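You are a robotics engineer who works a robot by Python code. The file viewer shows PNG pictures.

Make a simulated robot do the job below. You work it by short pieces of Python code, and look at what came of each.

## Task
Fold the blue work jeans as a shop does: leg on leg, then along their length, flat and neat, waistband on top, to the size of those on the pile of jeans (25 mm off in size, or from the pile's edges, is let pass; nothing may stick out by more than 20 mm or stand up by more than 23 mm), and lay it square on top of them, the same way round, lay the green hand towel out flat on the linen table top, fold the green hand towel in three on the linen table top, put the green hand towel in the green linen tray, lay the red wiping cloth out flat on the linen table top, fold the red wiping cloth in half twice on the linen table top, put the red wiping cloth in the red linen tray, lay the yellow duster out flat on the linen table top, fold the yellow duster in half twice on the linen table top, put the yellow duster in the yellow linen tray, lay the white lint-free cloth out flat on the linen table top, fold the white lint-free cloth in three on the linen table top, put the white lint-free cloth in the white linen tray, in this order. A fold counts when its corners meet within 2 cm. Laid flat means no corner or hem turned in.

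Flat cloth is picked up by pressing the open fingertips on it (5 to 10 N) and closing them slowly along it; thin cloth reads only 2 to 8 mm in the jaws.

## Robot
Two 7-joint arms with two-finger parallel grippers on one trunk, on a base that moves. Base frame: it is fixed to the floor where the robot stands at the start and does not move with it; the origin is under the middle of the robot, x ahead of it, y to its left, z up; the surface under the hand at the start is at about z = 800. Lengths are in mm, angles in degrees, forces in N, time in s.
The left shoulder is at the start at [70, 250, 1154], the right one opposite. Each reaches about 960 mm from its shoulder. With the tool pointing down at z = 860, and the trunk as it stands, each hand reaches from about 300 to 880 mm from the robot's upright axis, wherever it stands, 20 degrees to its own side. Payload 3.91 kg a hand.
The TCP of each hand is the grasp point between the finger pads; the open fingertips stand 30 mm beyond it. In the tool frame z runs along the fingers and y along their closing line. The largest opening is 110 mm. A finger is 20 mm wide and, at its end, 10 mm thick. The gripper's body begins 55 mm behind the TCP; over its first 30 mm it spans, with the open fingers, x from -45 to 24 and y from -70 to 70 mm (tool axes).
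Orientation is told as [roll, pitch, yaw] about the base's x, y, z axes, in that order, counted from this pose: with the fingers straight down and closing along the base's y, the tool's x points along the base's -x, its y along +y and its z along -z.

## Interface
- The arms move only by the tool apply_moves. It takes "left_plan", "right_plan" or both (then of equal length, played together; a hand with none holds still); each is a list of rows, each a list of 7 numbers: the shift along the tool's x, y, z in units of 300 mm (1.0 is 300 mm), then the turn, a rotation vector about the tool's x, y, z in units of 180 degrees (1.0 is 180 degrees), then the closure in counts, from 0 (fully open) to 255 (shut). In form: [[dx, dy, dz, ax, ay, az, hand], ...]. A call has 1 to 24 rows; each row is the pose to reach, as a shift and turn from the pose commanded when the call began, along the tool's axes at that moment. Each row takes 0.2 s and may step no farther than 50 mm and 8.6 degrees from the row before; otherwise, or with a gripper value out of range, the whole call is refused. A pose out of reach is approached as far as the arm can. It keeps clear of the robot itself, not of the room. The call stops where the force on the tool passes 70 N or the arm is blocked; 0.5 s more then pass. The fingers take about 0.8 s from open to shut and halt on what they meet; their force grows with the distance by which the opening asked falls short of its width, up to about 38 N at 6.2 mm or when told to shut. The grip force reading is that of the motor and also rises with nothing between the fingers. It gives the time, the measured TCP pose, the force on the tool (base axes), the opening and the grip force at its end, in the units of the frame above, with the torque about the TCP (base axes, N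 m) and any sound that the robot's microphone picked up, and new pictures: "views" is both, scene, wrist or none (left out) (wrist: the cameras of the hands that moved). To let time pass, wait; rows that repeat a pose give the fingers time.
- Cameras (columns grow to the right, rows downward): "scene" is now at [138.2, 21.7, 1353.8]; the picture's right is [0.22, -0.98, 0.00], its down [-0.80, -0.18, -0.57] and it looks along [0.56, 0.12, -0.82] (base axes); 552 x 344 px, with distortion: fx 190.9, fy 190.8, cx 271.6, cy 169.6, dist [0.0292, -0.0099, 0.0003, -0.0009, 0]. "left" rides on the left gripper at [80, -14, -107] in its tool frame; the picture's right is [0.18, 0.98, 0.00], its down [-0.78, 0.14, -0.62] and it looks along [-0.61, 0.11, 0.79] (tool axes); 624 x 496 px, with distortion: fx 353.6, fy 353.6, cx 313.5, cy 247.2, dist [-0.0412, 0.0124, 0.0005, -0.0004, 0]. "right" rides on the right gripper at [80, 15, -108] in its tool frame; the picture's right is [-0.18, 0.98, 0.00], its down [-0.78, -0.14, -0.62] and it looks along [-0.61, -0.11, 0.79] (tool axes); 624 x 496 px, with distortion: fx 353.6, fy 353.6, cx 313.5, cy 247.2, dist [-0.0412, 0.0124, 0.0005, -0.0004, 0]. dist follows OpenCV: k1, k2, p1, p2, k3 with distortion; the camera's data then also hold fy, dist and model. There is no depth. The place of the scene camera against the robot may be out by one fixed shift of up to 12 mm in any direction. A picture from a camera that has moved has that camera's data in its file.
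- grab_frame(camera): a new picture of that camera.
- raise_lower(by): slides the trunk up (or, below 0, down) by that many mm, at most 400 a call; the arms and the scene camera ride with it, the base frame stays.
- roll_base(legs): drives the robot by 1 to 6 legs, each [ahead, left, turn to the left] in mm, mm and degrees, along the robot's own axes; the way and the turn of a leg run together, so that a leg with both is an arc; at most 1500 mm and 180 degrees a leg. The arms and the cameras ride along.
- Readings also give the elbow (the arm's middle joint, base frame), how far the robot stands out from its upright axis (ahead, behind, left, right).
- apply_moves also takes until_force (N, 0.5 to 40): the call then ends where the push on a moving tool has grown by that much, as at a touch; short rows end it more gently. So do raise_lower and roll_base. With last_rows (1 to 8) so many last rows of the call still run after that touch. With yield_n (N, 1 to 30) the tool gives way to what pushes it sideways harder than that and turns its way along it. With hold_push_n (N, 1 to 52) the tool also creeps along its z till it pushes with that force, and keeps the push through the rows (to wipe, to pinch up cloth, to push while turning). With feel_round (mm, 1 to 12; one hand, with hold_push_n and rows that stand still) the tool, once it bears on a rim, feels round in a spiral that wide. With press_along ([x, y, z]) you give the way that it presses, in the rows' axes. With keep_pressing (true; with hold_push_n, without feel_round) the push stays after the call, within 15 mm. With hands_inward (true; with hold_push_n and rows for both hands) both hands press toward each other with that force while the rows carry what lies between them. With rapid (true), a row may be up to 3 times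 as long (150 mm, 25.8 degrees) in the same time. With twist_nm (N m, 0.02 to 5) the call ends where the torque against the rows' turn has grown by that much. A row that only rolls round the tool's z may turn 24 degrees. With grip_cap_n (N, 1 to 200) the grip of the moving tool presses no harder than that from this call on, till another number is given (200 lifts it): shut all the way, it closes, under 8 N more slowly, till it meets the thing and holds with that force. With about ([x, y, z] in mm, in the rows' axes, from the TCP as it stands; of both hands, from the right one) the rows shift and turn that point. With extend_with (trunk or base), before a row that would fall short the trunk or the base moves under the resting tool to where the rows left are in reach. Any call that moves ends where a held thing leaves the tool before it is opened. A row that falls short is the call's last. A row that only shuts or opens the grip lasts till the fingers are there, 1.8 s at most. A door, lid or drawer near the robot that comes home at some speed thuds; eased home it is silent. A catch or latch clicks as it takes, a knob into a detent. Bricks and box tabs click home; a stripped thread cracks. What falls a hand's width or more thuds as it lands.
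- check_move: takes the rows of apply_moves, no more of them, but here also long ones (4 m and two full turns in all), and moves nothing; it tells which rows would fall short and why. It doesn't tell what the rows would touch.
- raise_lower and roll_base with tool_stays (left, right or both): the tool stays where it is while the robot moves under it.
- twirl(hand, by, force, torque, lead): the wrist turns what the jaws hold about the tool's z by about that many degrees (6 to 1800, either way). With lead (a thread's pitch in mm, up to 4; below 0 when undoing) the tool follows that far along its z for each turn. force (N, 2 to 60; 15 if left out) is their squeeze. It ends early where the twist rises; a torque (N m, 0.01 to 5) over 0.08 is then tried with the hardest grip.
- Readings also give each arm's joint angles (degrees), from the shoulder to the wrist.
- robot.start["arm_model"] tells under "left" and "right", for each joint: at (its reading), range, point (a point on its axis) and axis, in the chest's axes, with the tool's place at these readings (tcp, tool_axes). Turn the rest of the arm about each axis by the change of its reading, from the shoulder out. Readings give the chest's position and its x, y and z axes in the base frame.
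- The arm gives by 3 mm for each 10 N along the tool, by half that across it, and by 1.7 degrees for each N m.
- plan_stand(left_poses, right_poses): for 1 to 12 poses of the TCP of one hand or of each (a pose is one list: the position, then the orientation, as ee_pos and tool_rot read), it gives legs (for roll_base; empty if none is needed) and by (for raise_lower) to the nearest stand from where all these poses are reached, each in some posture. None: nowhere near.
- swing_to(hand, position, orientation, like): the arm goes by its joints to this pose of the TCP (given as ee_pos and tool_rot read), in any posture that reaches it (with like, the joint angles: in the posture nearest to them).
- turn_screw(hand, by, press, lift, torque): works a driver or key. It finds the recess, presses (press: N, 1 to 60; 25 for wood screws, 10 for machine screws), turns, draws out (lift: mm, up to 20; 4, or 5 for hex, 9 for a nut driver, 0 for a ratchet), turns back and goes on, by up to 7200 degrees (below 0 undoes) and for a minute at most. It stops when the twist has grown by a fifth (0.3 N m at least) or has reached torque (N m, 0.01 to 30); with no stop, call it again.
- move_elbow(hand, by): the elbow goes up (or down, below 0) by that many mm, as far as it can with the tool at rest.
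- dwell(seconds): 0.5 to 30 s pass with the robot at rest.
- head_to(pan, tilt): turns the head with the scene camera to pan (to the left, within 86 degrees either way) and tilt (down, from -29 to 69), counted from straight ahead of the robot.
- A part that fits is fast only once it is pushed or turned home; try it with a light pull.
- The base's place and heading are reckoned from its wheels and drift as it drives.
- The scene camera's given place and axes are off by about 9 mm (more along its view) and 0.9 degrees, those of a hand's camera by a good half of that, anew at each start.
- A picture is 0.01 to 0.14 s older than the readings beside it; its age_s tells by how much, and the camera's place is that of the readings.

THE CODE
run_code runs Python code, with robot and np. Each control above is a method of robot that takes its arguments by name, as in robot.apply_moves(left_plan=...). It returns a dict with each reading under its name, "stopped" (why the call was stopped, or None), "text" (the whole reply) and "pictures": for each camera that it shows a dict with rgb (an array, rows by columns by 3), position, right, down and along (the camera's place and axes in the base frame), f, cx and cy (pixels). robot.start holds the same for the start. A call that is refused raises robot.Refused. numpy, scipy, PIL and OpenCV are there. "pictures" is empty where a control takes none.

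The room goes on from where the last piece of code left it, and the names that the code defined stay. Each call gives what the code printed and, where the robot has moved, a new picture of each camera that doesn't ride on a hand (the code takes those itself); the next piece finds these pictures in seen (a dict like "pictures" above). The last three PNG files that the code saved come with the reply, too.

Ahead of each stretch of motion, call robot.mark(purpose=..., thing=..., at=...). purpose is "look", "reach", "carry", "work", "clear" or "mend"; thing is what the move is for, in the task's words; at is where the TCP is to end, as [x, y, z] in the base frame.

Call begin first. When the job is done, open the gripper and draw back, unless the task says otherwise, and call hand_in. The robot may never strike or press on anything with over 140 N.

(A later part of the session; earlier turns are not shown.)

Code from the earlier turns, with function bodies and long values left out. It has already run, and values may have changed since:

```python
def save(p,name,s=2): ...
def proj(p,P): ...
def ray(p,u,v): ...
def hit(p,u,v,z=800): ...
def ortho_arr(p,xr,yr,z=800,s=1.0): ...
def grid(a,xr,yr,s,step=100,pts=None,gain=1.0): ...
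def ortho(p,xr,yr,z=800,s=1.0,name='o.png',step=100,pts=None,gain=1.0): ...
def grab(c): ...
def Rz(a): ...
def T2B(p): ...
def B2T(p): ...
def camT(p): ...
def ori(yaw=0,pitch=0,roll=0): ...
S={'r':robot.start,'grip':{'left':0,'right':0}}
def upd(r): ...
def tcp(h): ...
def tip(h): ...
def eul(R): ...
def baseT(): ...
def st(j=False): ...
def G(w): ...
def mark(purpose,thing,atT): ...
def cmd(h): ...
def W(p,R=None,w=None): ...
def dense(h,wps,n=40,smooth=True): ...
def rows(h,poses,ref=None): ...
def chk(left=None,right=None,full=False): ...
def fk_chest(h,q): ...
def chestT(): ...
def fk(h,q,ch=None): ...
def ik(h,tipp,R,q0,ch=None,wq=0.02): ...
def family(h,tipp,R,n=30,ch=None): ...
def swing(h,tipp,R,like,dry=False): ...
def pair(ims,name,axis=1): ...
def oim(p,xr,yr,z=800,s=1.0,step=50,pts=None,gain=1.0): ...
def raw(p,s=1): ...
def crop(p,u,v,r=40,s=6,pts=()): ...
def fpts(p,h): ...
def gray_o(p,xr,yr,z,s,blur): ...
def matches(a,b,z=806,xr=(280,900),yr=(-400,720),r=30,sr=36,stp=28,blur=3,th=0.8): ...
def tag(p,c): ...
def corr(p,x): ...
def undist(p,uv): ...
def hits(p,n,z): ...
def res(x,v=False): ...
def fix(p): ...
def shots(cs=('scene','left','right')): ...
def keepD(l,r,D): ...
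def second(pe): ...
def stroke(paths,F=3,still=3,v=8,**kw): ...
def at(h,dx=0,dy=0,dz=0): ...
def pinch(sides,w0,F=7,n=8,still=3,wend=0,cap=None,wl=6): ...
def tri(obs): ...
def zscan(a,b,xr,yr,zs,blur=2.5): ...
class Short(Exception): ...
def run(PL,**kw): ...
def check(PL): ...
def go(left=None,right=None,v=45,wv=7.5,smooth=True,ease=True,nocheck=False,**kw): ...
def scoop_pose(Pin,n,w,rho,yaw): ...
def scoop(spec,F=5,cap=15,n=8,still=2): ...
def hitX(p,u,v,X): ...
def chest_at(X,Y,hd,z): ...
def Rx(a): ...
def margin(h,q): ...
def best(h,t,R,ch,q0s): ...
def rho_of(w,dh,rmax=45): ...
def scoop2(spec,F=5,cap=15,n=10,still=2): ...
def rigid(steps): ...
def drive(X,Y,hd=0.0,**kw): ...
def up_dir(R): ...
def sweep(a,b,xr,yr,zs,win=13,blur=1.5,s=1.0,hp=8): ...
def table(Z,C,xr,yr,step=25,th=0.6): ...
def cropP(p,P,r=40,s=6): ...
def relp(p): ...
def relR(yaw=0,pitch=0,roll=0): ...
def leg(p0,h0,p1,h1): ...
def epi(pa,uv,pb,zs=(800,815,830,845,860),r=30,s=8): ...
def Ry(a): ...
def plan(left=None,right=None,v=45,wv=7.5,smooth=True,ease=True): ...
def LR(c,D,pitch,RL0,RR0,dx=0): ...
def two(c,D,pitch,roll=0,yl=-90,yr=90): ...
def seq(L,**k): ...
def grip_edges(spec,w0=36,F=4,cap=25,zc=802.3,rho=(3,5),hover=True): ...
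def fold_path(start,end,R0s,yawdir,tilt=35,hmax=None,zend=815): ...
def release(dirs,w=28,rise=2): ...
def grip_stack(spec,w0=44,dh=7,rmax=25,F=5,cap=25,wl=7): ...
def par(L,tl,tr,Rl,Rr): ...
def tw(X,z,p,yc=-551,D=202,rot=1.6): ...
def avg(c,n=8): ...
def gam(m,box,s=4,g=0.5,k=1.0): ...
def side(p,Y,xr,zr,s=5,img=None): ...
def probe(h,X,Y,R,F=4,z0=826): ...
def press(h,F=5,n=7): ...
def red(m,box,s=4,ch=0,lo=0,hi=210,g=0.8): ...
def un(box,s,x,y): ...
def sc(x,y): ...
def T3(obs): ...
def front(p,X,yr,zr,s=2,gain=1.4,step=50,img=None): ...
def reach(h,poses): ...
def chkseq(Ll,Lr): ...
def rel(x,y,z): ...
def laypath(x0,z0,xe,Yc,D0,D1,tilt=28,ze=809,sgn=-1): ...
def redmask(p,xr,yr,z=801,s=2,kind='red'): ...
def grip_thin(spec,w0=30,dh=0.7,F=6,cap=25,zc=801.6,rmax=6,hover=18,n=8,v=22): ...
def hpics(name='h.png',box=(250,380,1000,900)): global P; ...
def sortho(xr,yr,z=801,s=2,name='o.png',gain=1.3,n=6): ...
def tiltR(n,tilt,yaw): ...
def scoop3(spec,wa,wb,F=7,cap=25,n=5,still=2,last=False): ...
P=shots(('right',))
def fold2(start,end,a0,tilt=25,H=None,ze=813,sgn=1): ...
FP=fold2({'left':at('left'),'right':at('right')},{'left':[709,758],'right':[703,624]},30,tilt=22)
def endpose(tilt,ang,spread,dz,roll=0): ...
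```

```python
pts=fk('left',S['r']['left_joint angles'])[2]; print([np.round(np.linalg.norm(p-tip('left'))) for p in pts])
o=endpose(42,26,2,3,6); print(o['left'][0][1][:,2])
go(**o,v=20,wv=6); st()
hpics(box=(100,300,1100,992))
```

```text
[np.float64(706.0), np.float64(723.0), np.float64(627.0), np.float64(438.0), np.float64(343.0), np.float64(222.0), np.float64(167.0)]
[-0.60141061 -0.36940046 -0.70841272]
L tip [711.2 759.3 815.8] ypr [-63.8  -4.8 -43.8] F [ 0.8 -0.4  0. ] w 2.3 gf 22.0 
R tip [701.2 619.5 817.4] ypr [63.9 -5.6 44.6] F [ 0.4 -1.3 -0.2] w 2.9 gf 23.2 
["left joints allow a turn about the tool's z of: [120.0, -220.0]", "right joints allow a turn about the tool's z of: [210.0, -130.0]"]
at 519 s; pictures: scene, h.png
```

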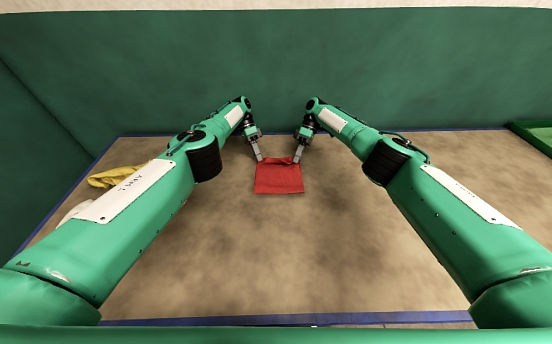

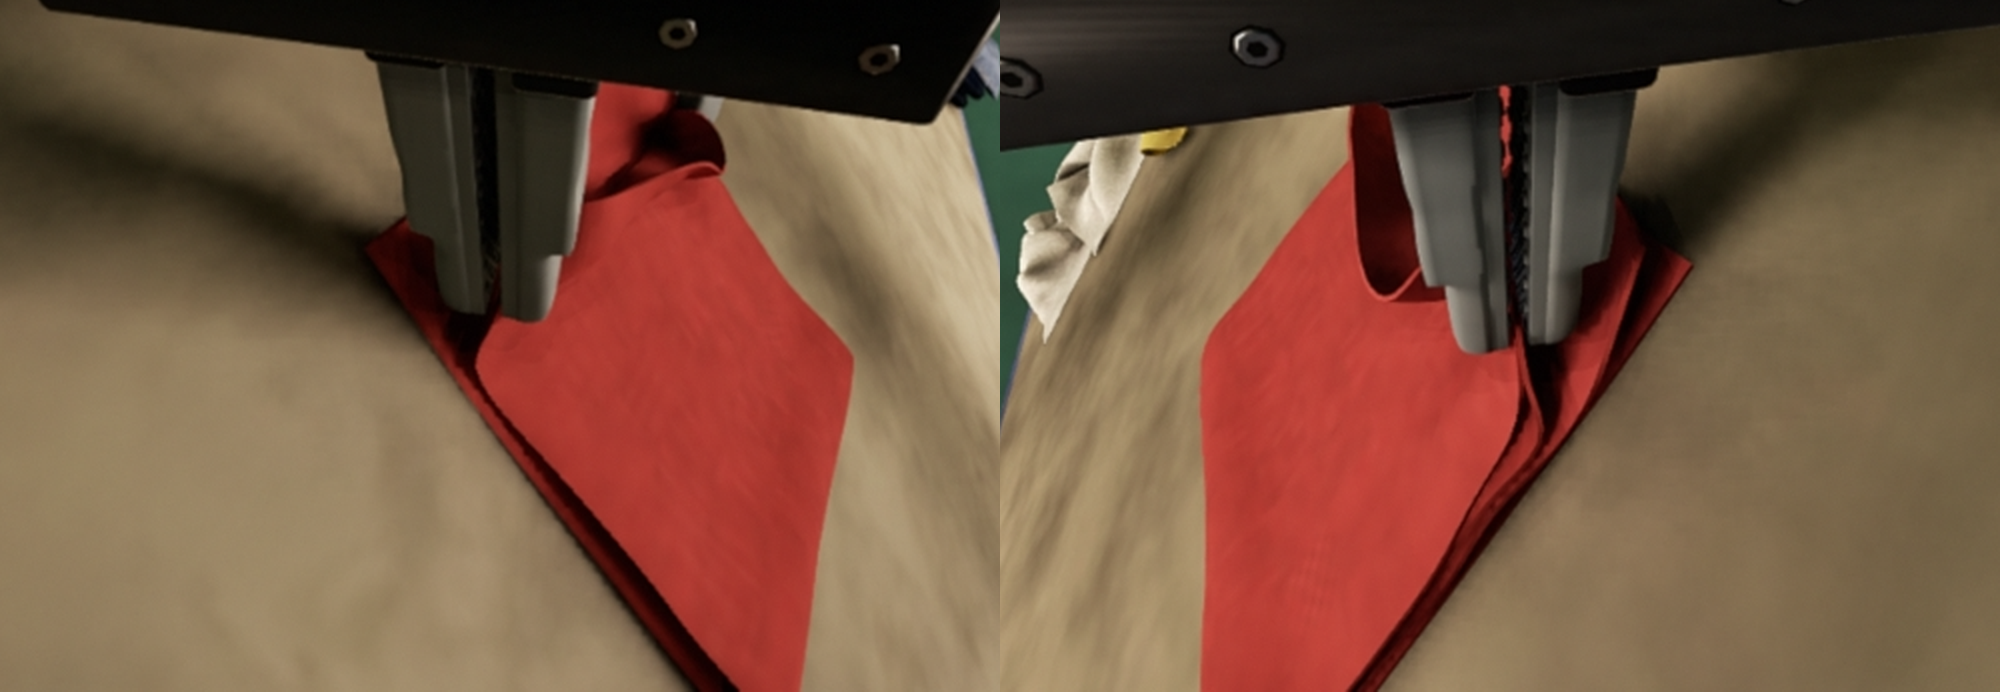

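```python
mark('clear','red wiping cloth',[700,690,900])
release({'left':np.array([.866,.5]),'right':np.array([.866,-.5])},w=22,rise=2)
tl,tr=at('left'),at('right')
go([W(tl+[12,8,25],None,26),W([690,785,885],ori(-60,0,0),30)],[W(tr+[12,-8,25],None,26),W([690,595,885],ori(60,0,0),30)],v=30); st()
hpics(box=(200,300,1200,992))
q=sortho((480,780),(560,830),s=3)
```

```text
Traceback (most recent call last):
  File "code166", line 4, in <module>
    go([W(tl+[12,8,25],None,26),W([690,785,885],ori(-60,0,0),30)],[W(tr+[12,-8,25],None,26),W([690,595,885],ori(60,0,0),30)],v=30); st()
    ~~^^^^^^^^^^^^^^^^^^^^^^^^^^^^^^^^^^^^^^^^^^^^^^^^^^^^^^^^^^^^^^^^^^^^^^^^^^^^^^^^^^^^^^^^^^^^^^^^^^^^^^^^^^^^^^^^^^^^^^^^^^^^
  File "code32", line 9, in go
    if 'every row is in reach' not in t: raise Short('NOT MOVED: '+t)
                                         ^^^^^^^^^^^^^^^^^^^^^^^^^^^^
Short: NOT MOVED: left hand would fall short: row 1, 3, 4 (row 1: joint 6 at its end (1 is at the shoulder); short by 16.0 mm and 0.0 degrees; another posture of the arm reaches the last pose; with extend_with the robot looks for a place from which the rows are in reach)
at 522 s; pictures: scene
```

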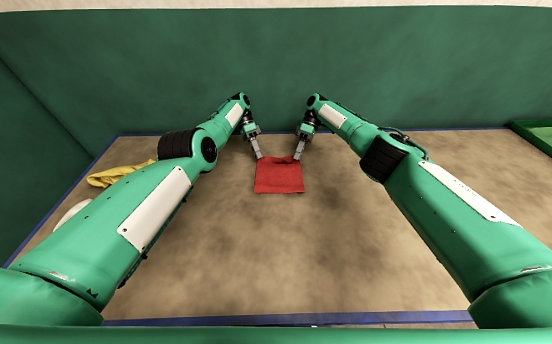

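```python
st(True)
tl,tr=at('left'),at('right')
Ll=[W(tl+[2,4,16],tiltR([.9,.44],32,-62),24),W(tl+[-3,10,40],tiltR([.9,.44],15,-60),26),W([690,785,885],ori(-60,0,0),30)]
Lr=[W(tr+[6,-4,16],tiltR([.9,-.44],32,62),24),W(tr+[0,-10,40],tiltR([.9,-.44],15,60),26),W([690,595,885],ori(60,0,0),30)]
print(check(plan(Ll,Lr,25,6)))
hpics(box=(100,300,1100,992))
```

```text
L tip [715.2 761.9 824.8] ypr [-63.9  -4.9 -44. ] F [-0.4  0.1  0.3] w 22.5 gf 0.0 [  76   -9   12    5   15 -115  -54]
R tip [708.4 616.8 825. ] ypr [63.8 -5.6 44.6] F [0.9 0.4 0.6] w 21.8 gf 0.1 [  75    4  -73   23  105 -111  -44]
["left joints allow a turn about the tool's z of: [0.0, 0.0]", "right joints allow a turn about the tool's z of: [220.0, -120.0]"]
left hand would fall short: row 2 (row 2: joint 6 at its end (1 is at the shoulder); short by 9.0 mm and 6.0 degrees; another posture of the arm reaches the last pose; with extend_with the robot looks for a place from which the rows are in reach)
at 522 s; pictures: scene, h.png
```

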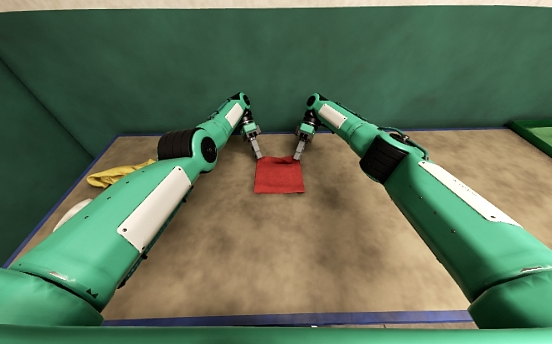

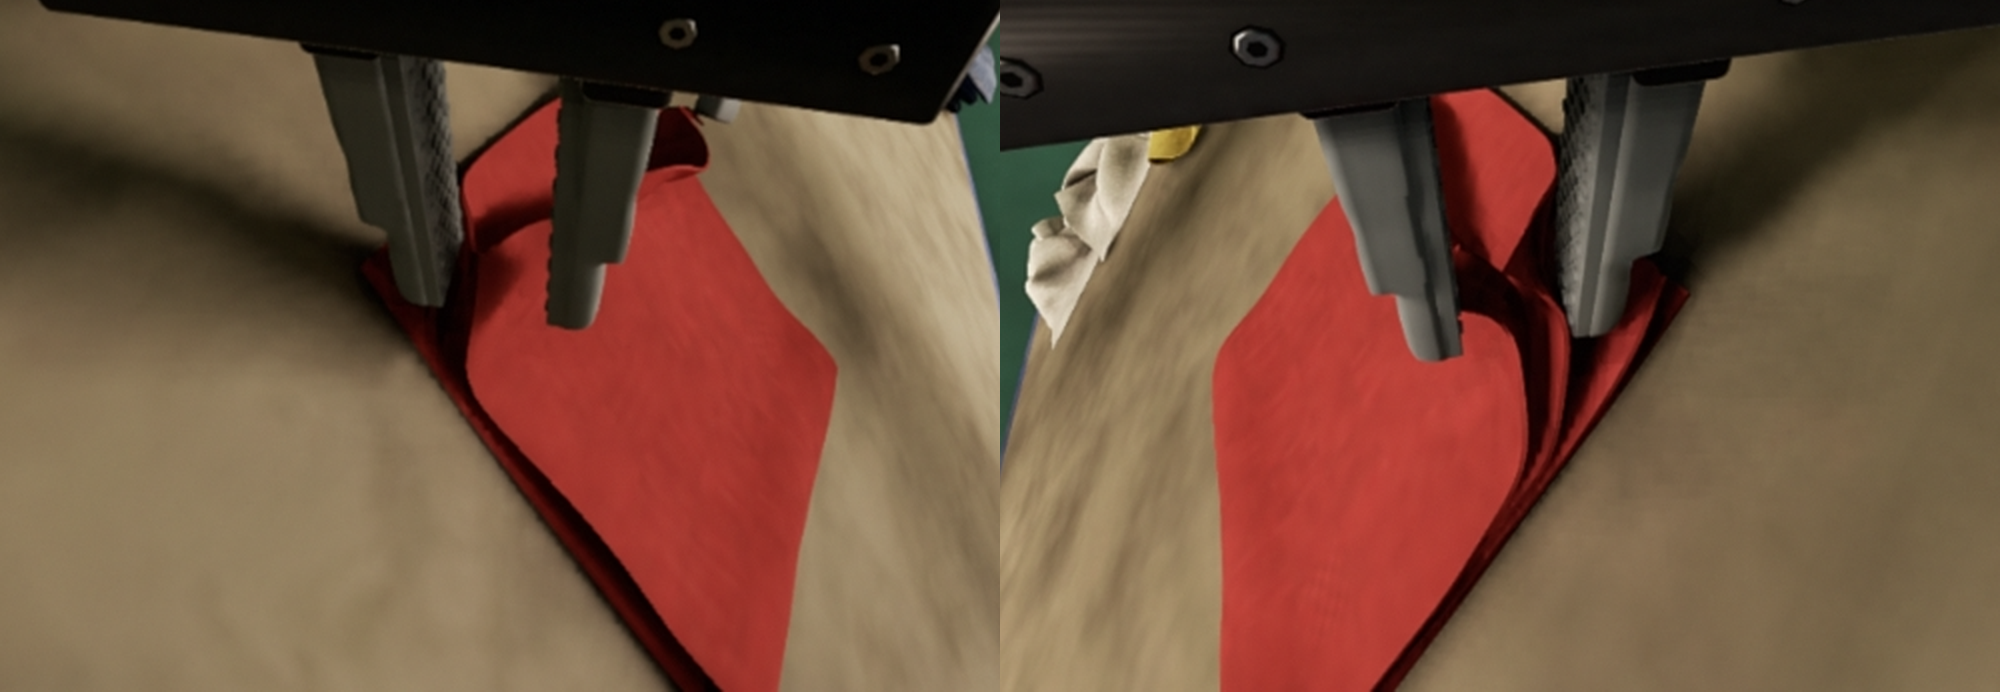

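```python
q=sortho((650,1050),(400,1000),s=1.6)
for h in ('left','right'):
    pts=fk(h,S['r'][h+'_joint angles'])[2]; print([np.round(p) for p in pts])
```

```text
[array([  96.,  871., 1140.]), array([  96.,  947., 1140.]), array([ 211.,  929., 1111.]), array([ 485.,  891., 1061.]), array([ 597.,  872., 1023.]), array([844., 839., 984.]), array([811., 820., 945.])]
[array([  96.,  523., 1139.]), array([  96.,  447., 1139.]), array([ 212.,  438., 1108.]), array([ 484.,  438., 1040.]), array([ 601.,  456., 1017.]), array([838., 533., 983.]), array([805., 554., 944.])]
at 522 s; pictures: o.png
```

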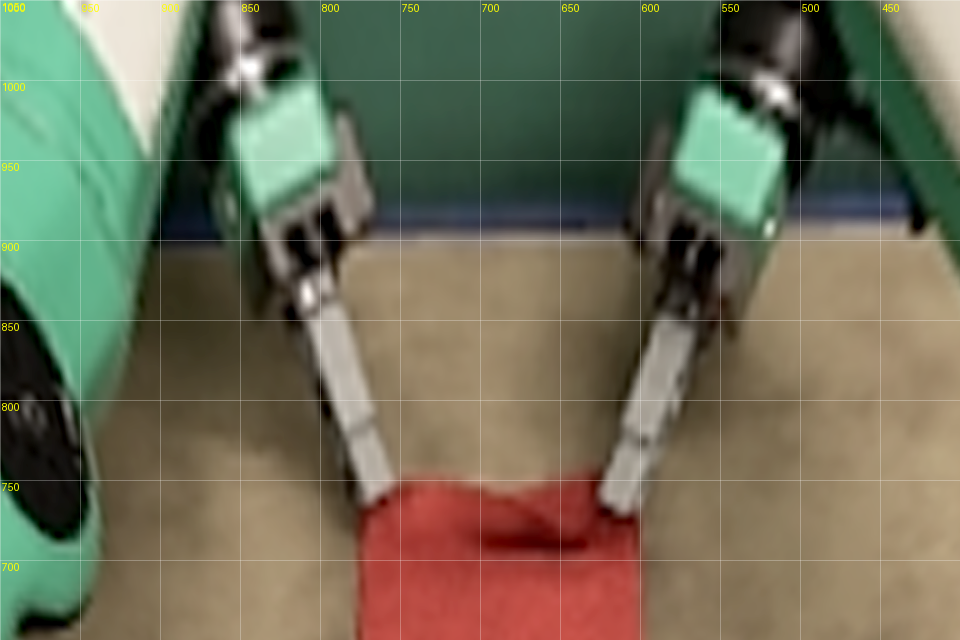

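```python
tl,tr=at('left'),at('right')
Ll=[W(tl+[22,12,2],tiltR([.9,.44],33,-63),24),W(tl+[48,26,24],tiltR([.9,.44],18,-62),26),W([750,795,880],ori(-60,-5,0),30),W([690,785,890],ori(-60,0,0),30)]
Lr=[W(tr+[22,-12,2],tiltR([.9,-.44],33,63),24),W(tr+[48,-26,24],tiltR([.9,-.44],18,62),26),W([745,585,880],ori(60,-5,0),30),W([690,595,890],ori(60,0,0),30)]
print(check(plan(Ll,Lr,22,6)))
go(Ll,Lr,v=22,wv=6); st(True)
hpics(box=(200,300,1200,992))
q=sortho((480,780),(560,830),s=3)
```

```text
every row is in reach
L tip [689.4 785.7 891.6] ypr [-60.2   0.2  -0.1] F [-0.3  0.6  0. ] w 30.8 gf 0.0 [  61   13  -47   81   52 -116  -12]
R tip [689.5 596.  891.1] ypr [60.   0.3 -0. ] F [ 0.8 -0.2  0. ] w 29.8 gf 0.1 [ 84  25 -85  81  84 -92  -4]
["left joints allow a turn about the tool's z of: [160.0, -180.0]", "right joints allow a turn about the tool's z of: [180.0, -160.0]"]
at 526 s; pictures: scene, h.png, o.png
```

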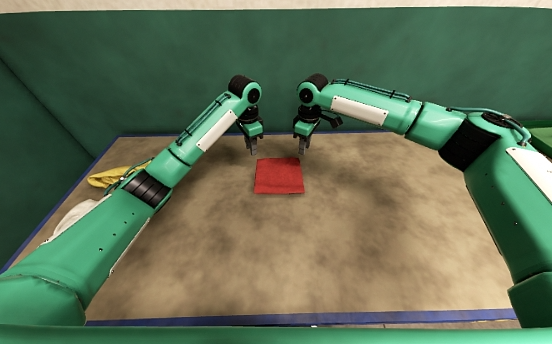

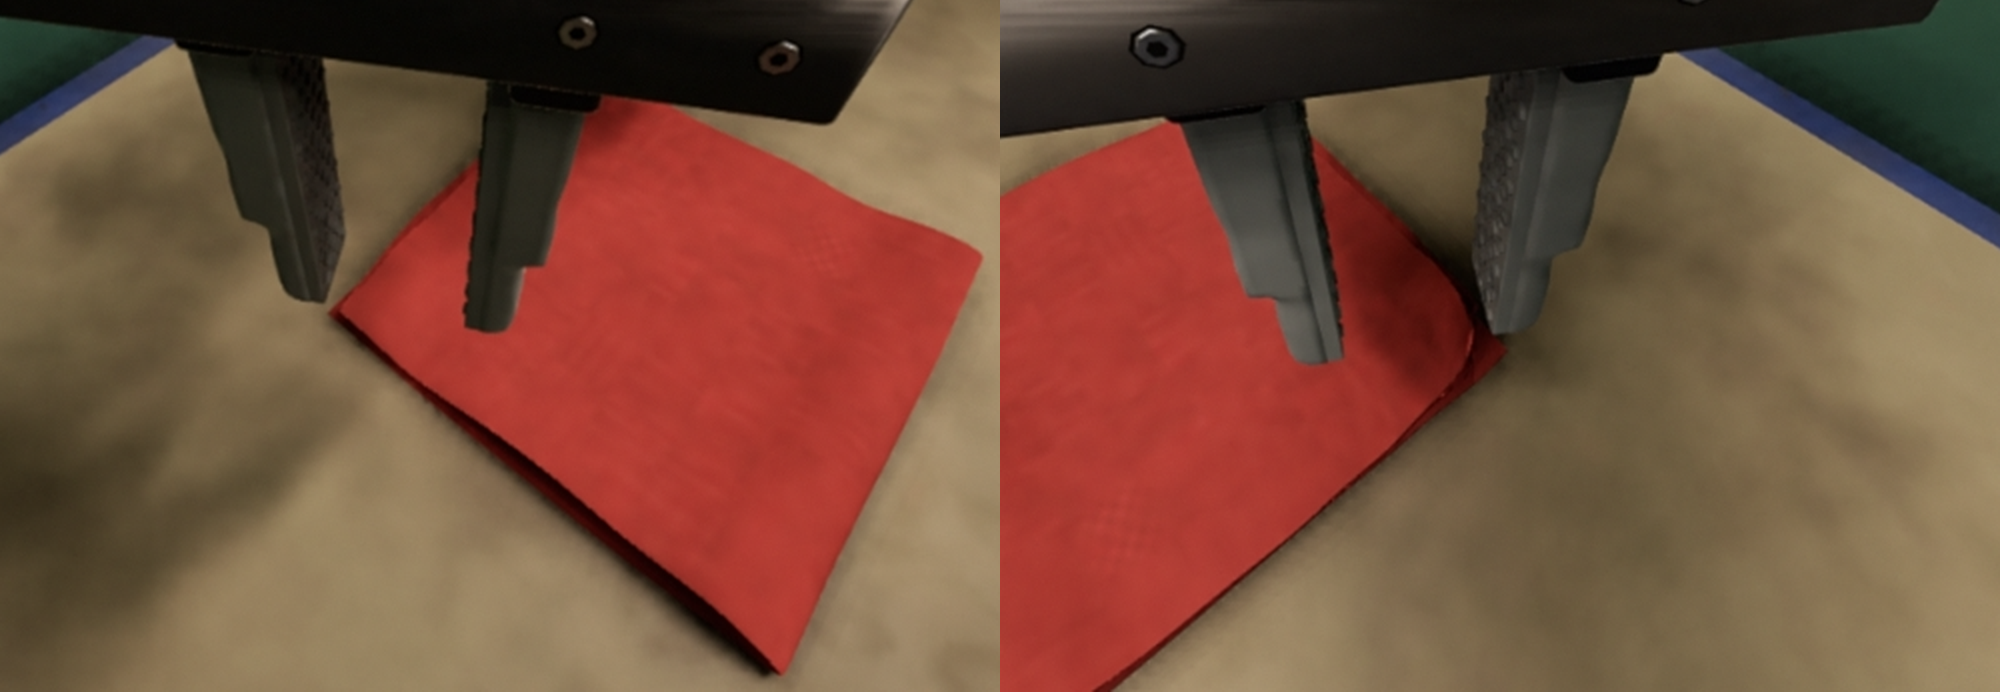

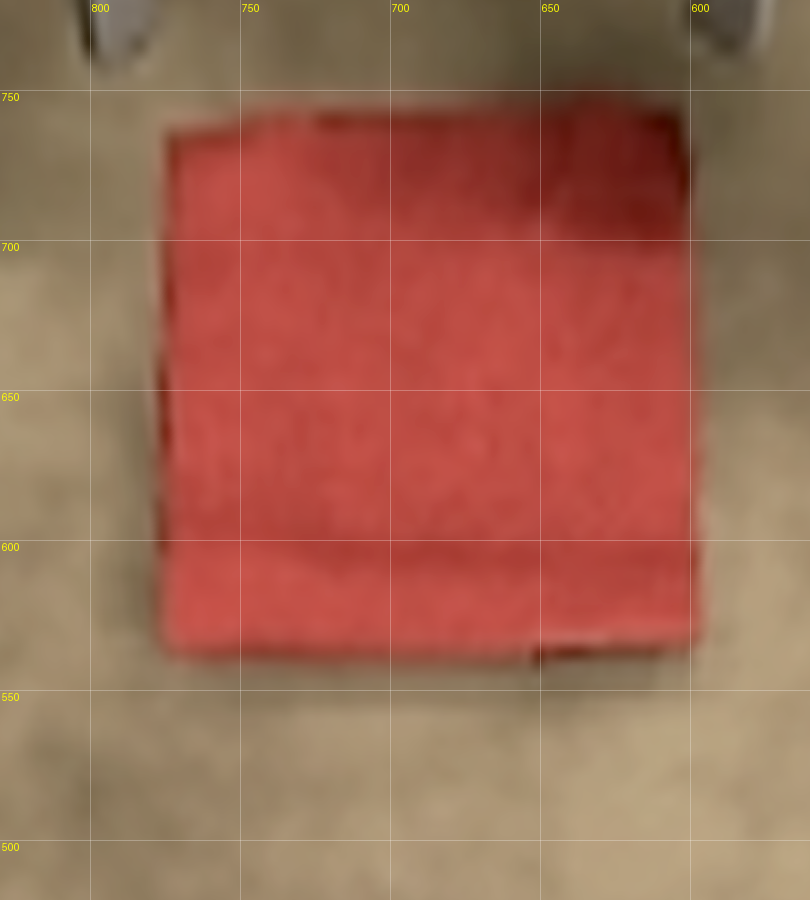

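```python
u,v=un((100,150),2,472,328)
for z in (805,812,820,828): 
    X=hit(P['right'],u,v,z); print(z,X.round(1),hit(q,*np.array(proj(q,X)).ravel(),801).round(1))
mark('work','red wiping cloth',[724,612,835])
go(None,[W([700,625,850],ori(60,0,0),0),W([710,620,820],ori(60,0,0),0),W([721,613,810],ori(60,0,0),0),W([726,610,804.5],ori(60,0,0),0)],v=20); st()
go(None,[W([726,610,830],ori(60,0,0),0),W([715,606,860],ori(60,0,0),46)],v=25)
upd(robot.move_elbow(hand='left',by=110)); st(True)
hpics(box=(200,300,1200,992))
pair([oim(P['left'],(690,760),(730,800),803,7,gain=1.6,step=10),oim(P['right'],(690,760),(580,650),803,7,gain=1.6,step=10)],'o2.png')
```

```text
805 [730.5 611.9 805. ] [734.6 611.3 801. ]
812 [727.8 609.5 812. ] [739.3 607.6 801. ]
820 [724.7 606.8 820. ] [744.7 603.2 801. ]
828 [721.5 604.  828. ] [750.3 598.8 801. ]
L tip [688.9 785.9 891.6] ypr [-60.2   0.2  -0.1] F [-1.  -0.   0.7] w 30.8 gf 0.1 
R tip [725.7 609.7 806.4] ypr [60.2 -0.1 -0. ] F [-0.2 -0.1  3.2] w 0.0 gf 0.0 
["right joints allow a turn about the tool's z of: [180.0, -160.0]"]
L tip [689.3 785.8 891.8] ypr [-60.2   0.2  -0.1] F [0.5 0.6 0.1] w 30.8 gf 0.0 [ 80  22 -78  81  79 -96  -3]
R tip [716.2 605.7 857.8] ypr [59.8  0.   0.3] F [-0.8 -0.3 -0.3] w 46.3 gf 0.1 [ 82  21 -86  74  83 -89  -7]
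at 530 s; pictures: scene, h.png, o2.png
```

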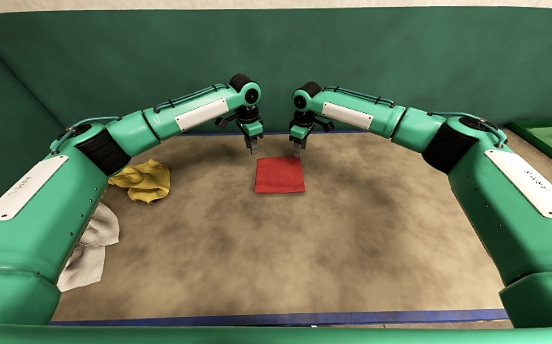

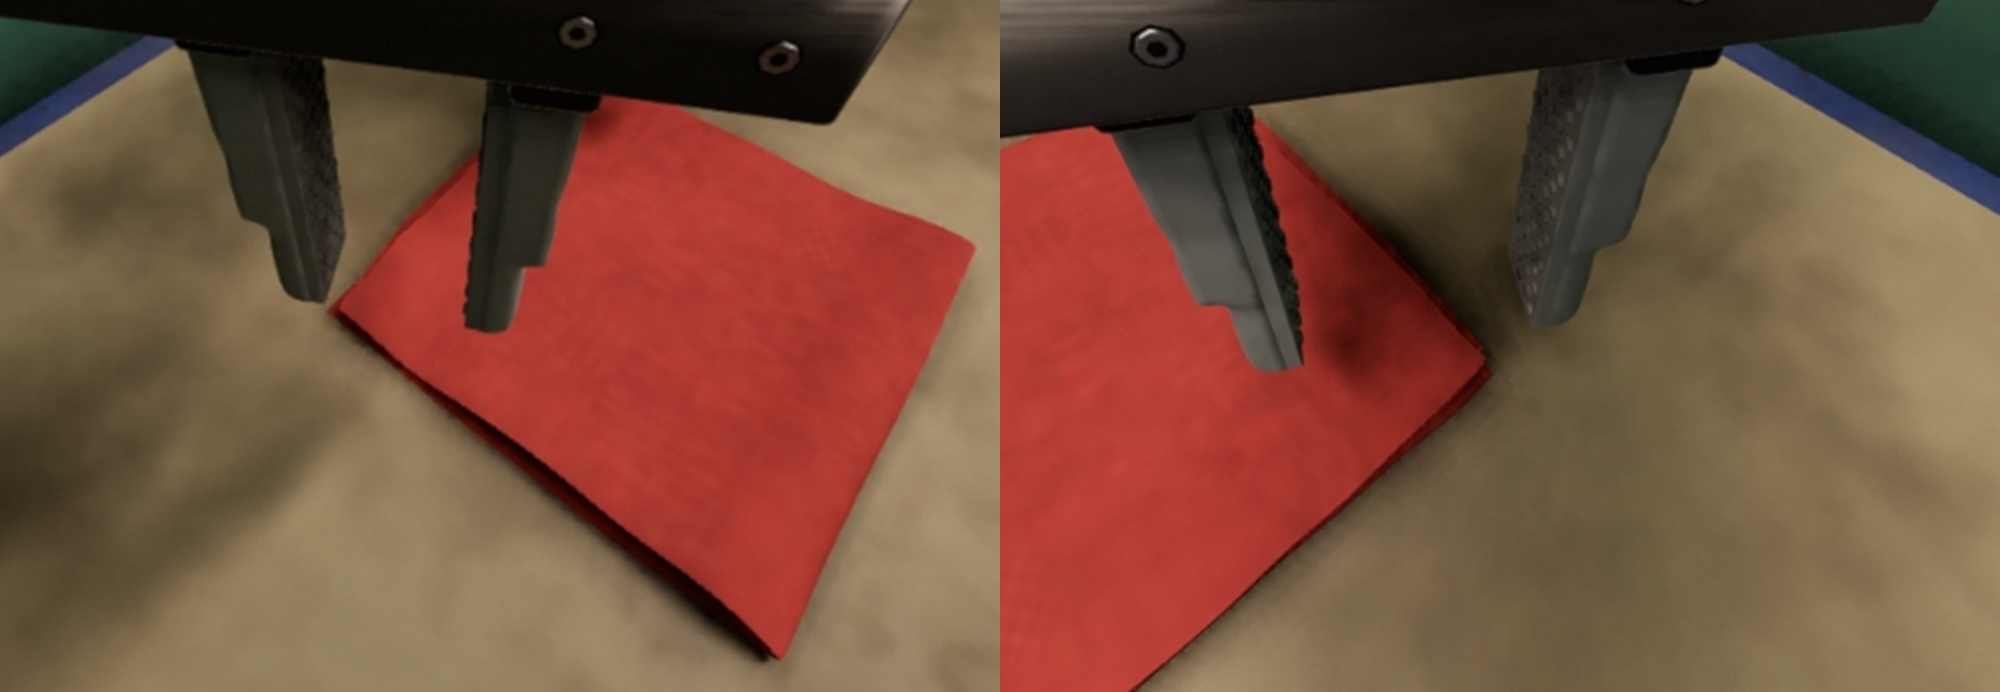

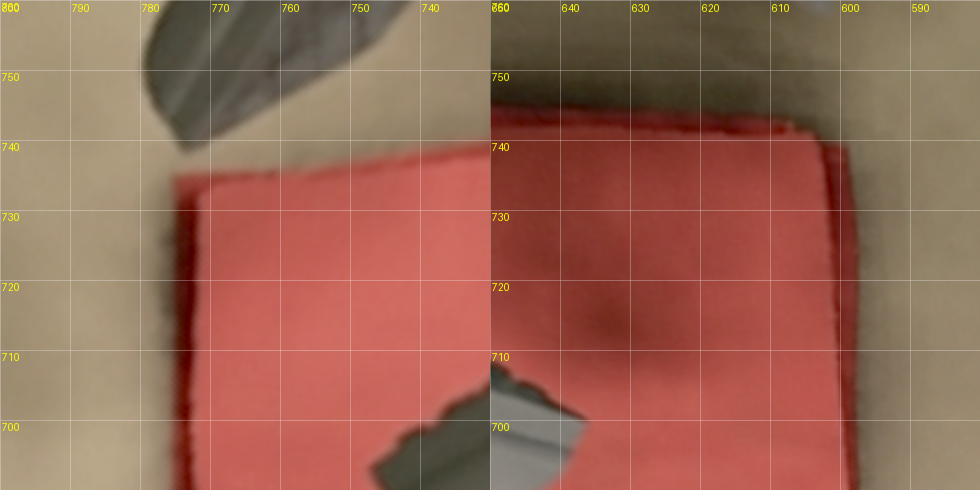

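```python
nl=np.array([.866,.5]); nr=np.array([.866,-.5])
spec={'left':(nl,5.2,16,-60),'right':(nr,5.2,16,60)}
pins={'left':np.array([735,775])-nl*36,'right':np.array([739.5,600])-nr*36}
T={h:scoop_pose(np.r_[pins[h],806.2],s[0],48,rho_of(48,s[1],s[2]),s[3]) for h,s in spec.items()}
mark('reach','red wiping cloth',[706,688,834])
go(**{h:[W(t+[0,0,24],R,48),W(t+[0,0,0.6],R,48)] for h,(t,R) in T.items()},v=24)
scoop3(spec,48,0,n=11,last=True,F=6); st()
hpics()
```

```text
L tip [702.5 755.5 804.6] ypr [-60.1  -0.5 -16.2] F [1.3 1.5 6.9] w 2.6 gf 23.4 
R tip [708.9 617.7 804.6] ypr [59.9 -0.5 16.2] F [0.9 0.5 5.6] w 3.5 gf 23.2 
["left joints allow a turn about the tool's z of: [150.0, -190.0]", "right joints allow a turn about the tool's z of: [190.0, -150.0]"]
at 536 s; pictures: scene, h.png
```

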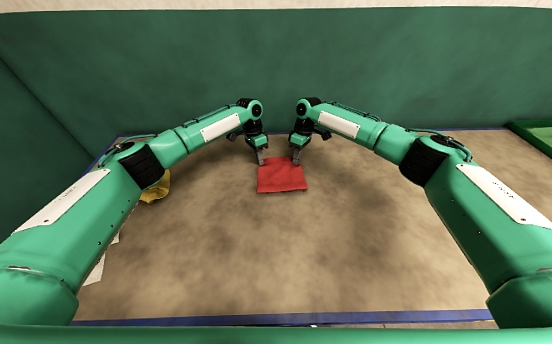

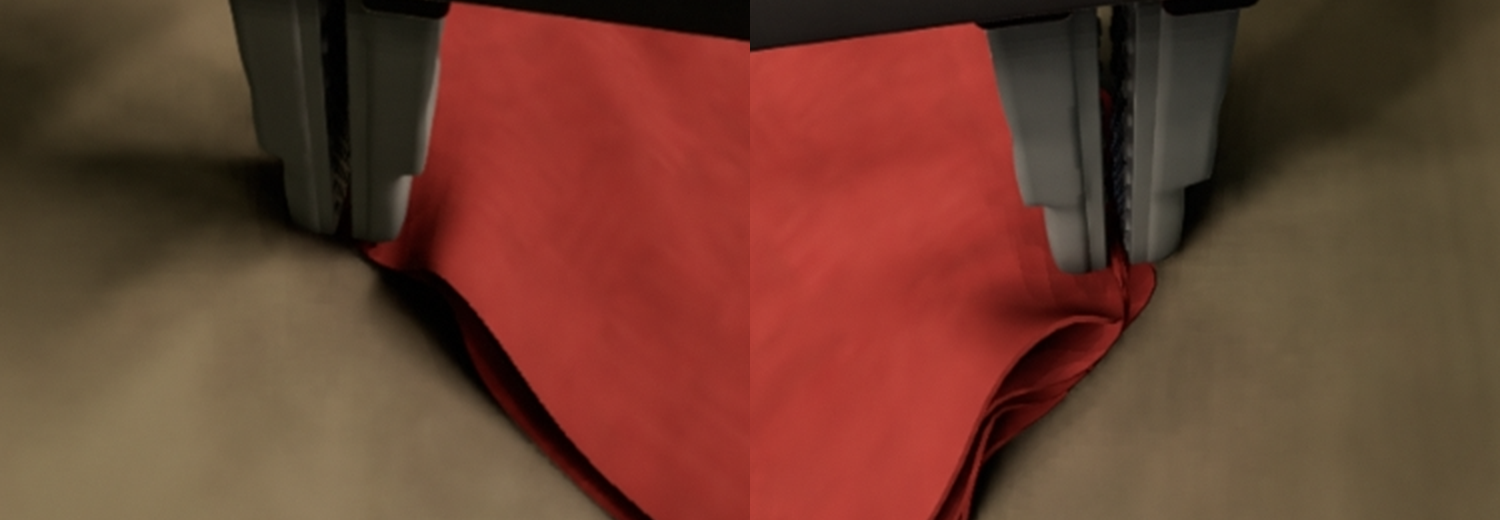

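```python
mark('carry','red wiping cloth',[690,688,870])
tl,tr=at('left'),at('right')
go([W(tl+[2,5,34],tiltR(nl,16,-66))],[W(tr+[-2,-3,34],tiltR(nr,16,66))],v=12); st()
P=shots()
pair([gam(avg('left',4),(180,220,460,420),3,0.6,1.4),gam(avg('right',4),(170,220,450,420),3,0.6,1.4)],'h.png')
```

```text
L tip [705.2 761.3 835.6] ypr [-65.7  -1.3 -15.8] F [ 0.4 -0.6 -0.3] w 2.6 gf 22.6 
R tip [706.3 614.9 834.7] ypr [65.8 -1.1 16. ] F [-0.1  0.4  0.1] w 3.5 gf 22.9 
["left joints allow a turn about the tool's z of: [150.0, -190.0]", "right joints allow a turn about the tool's z of: [190.0, -140.0]"]
at 537 s; pictures: scene, h.png
```

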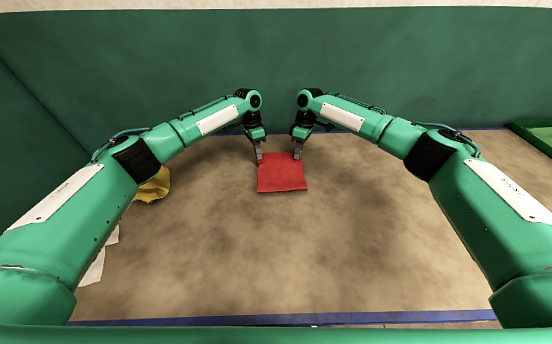

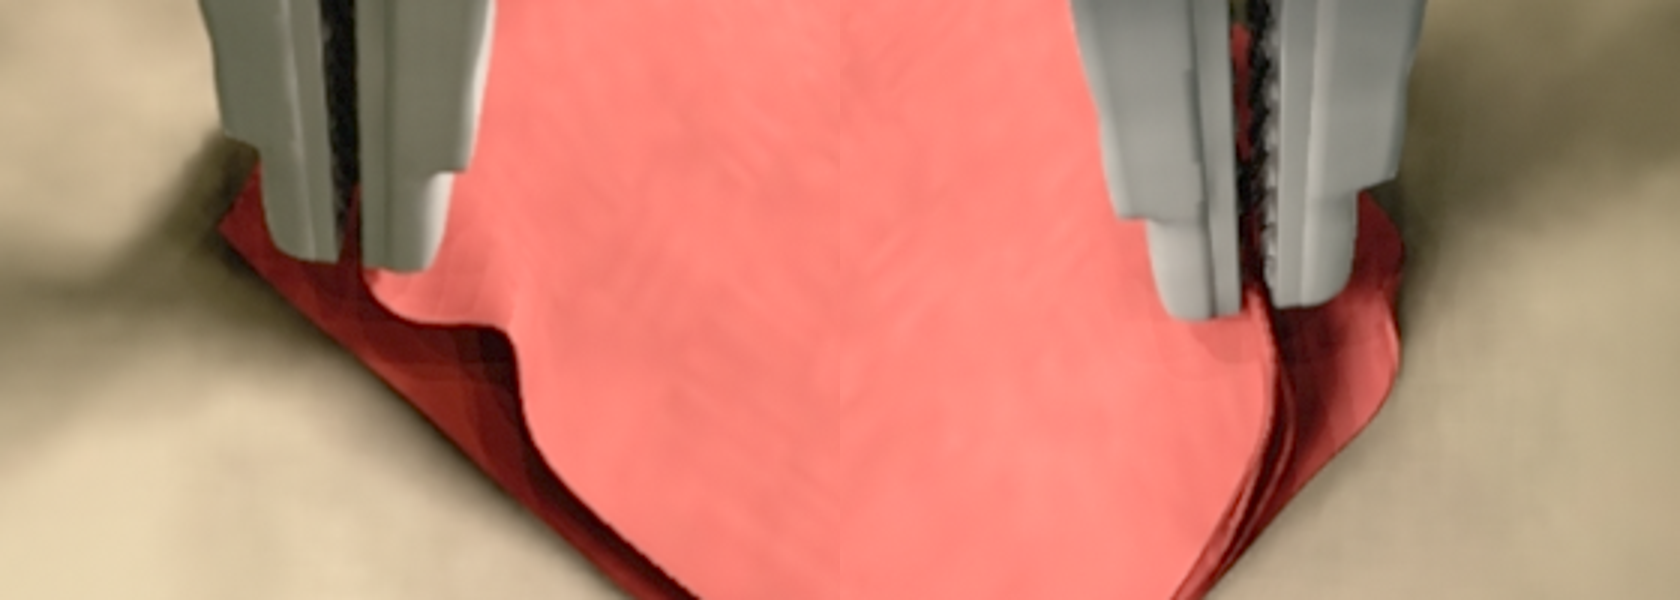

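```python
pair([oim(P['left'],(660,760),(720,800),803,7,gain=2.2,step=10),oim(P['right'],(660,760),(580,660),803,7,gain=2.2,step=10)],'o2.png')
q=sortho((480,780),(560,830),s=3)
```

```text
at 537 s; pictures: o2.png, o.png
```

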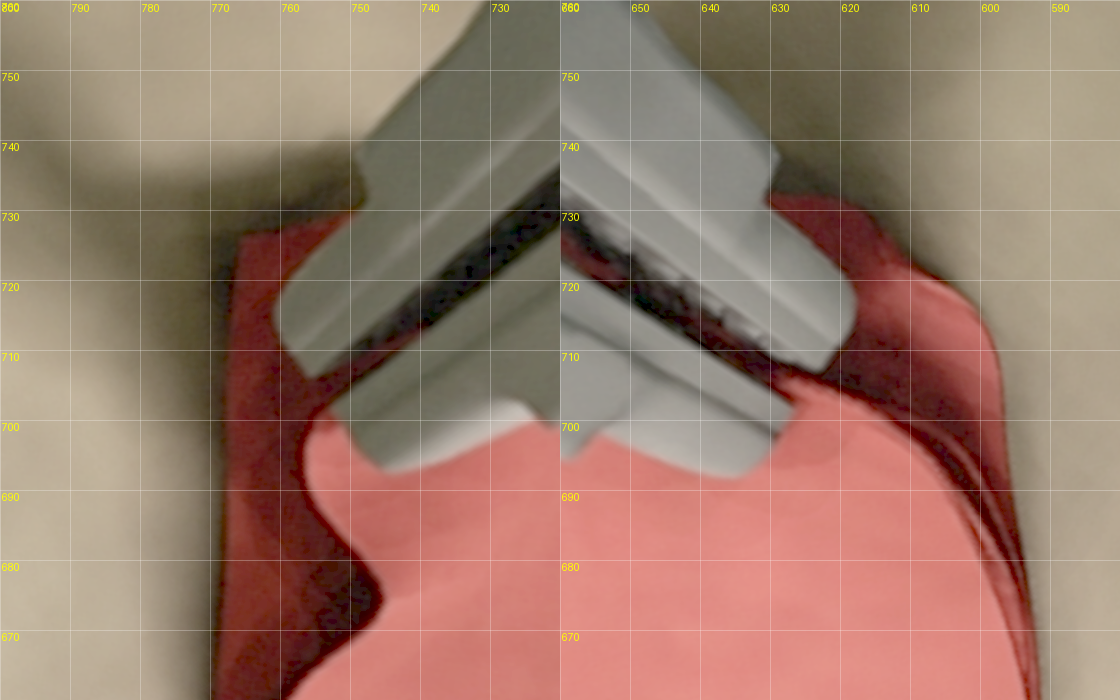

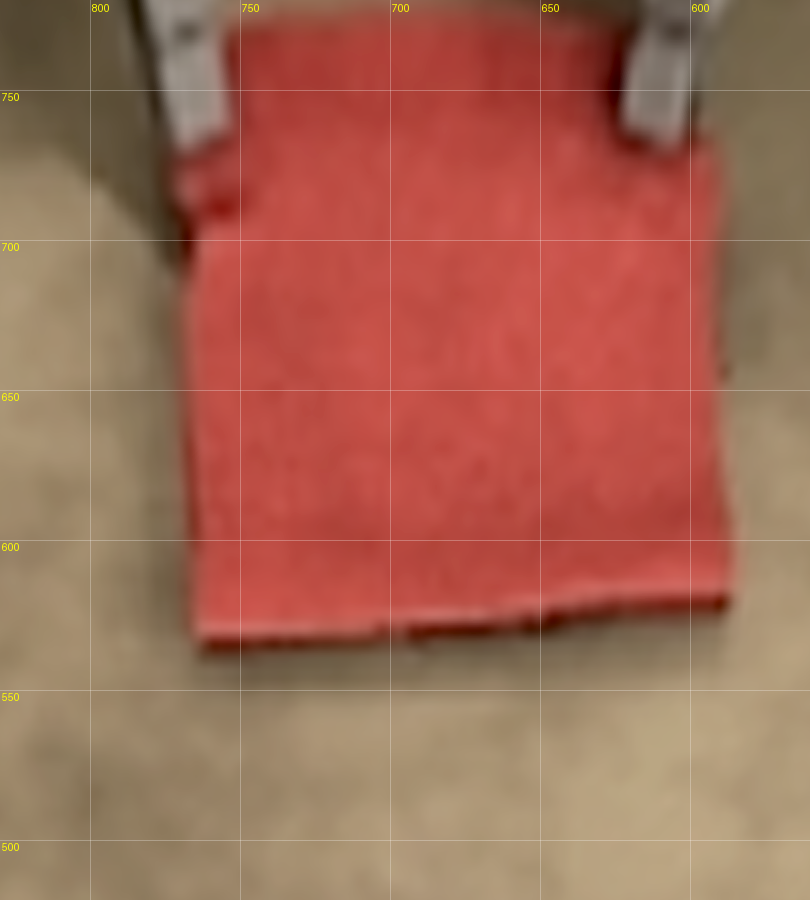

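```python
mark('mend','red wiping cloth',[712,688,840])
go([W([712,758,815],tiltR(nl,25,-60))],[W([711,614,814],tiltR(nr,25,60))],v=14)
release({'left':nl,'right':nr},w=20,rise=2)
tl,tr=at('left'),at('right')
mark('reach','red wiping cloth',[575,678,870])
go([W(tl+[16,9,6],tiltR(nl,20,-60),22),W(tl+[20,16,40],tiltR(nl,8,-65),30),W([650,770,880],ori(-80,0,0),44),W([575,755,862],ori(-90,0,0),50)],
   [W(tr+[16,-9,6],tiltR(nr,20,60),22),W(tr+[20,-16,40],tiltR(nr,8,65),30),W([650,590,880],ori(80,0,0),44),W([585,598,862],ori(90,0,0),50)],v=28); st(True)
hpics(box=(0,300,1248,992))
q=sortho((480,780),(560,830),s=3)
pair([oim(P['left'],(530,630),(710,790),805,6,gain=1.6,step=10),oim(P['right'],(530,630),(560,640),805,6,gain=1.6,step=10)],'o2.png')
```

```text
L tip [575.8 752.4 861.5] ypr [-89.5   0.2   0.1] F [-0.2 -0.9  0.6] w 49.7 gf 0.1 [ 76  25 -82 102  78 -95 -15]
R tip [585.2 598.8 861.6] ypr [89.9  0.2 -0.4] F [-0.3  0.7 -0.1] w 49.4 gf 0.1 [ 80  32 -86 103  81 -90 -19]
["left joints allow a turn about the tool's z of: [150.0, -190.0]", "right joints allow a turn about the tool's z of: [200.0, -150.0]"]
at 541 s; pictures: scene, o.png, o2.png
```

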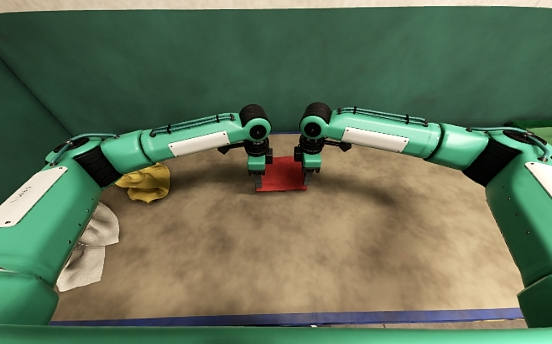

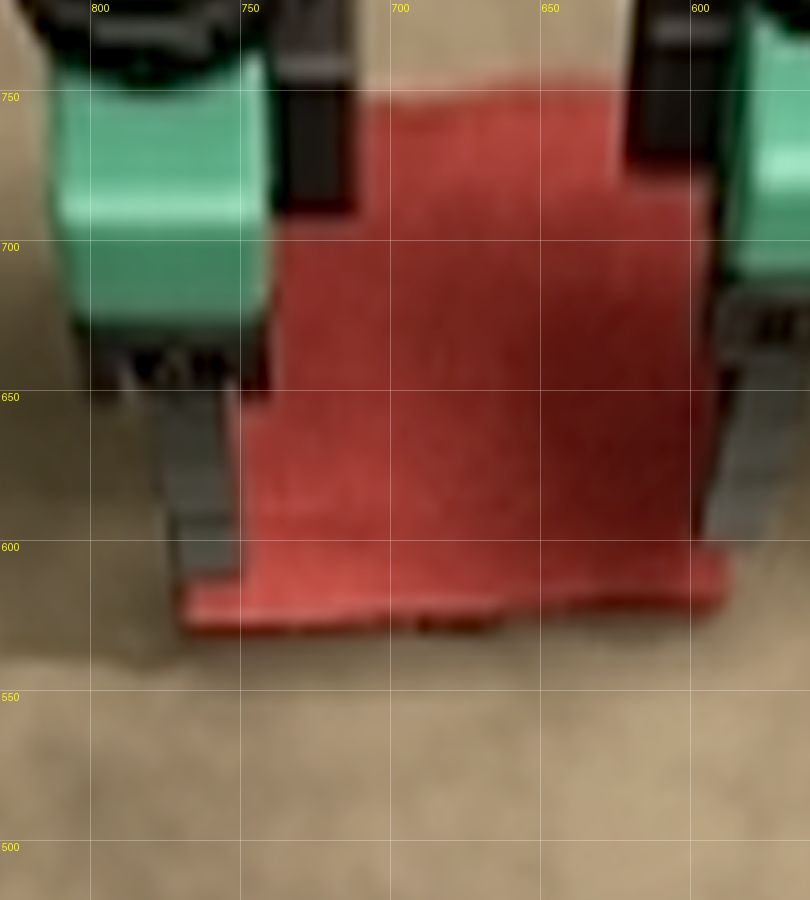

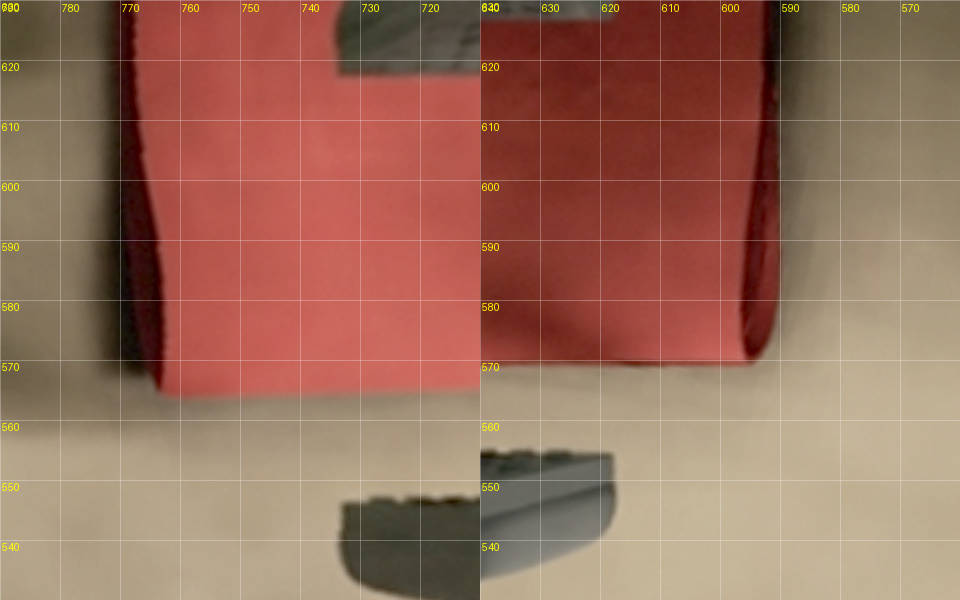

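```python
n_=np.array([-1.,0])
spec={'left':(n_,3.3,12,-90),'right':(n_,3.3,12,90)}
pins={'left':np.array([598,752]),'right':np.array([603,607])}
T={h:scoop_pose(np.r_[pins[h],805.5],s[0],46,rho_of(46,s[1],s[2]),s[3]) for h,s in spec.items()}
go(**{h:[W(t+[0,0,24],R,46),W(t+[0,0,0.6],R,46)] for h,(t,R) in T.items()},v=24)
scoop3(spec,46,0,n=10,last=True,F=6); st()
P=shots()
pair([gam(avg('left',4),(180,220,460,420),3,0.6,1.4),gam(avg('right',4),(170,220,450,420),3,0.6,1.4)],'h.png')
```

```text
L tip [594.3 752.2 803.8] ypr [-90.5  -0.1  12.3] F [-0.7 -0.6  6.5] w 5.1 gf 23.3 
R tip [602.3 606.7 806.1] ypr [ 90.   -0.4 -12.3] F [-0.6  0.3  6.4] w 10.0 gf 21.3 
["left joints allow a turn about the tool's z of: [170.0, -210.0]", "right joints allow a turn about the tool's z of: [220.0, -160.0]"]
at 546 s; pictures: scene, h.png
```

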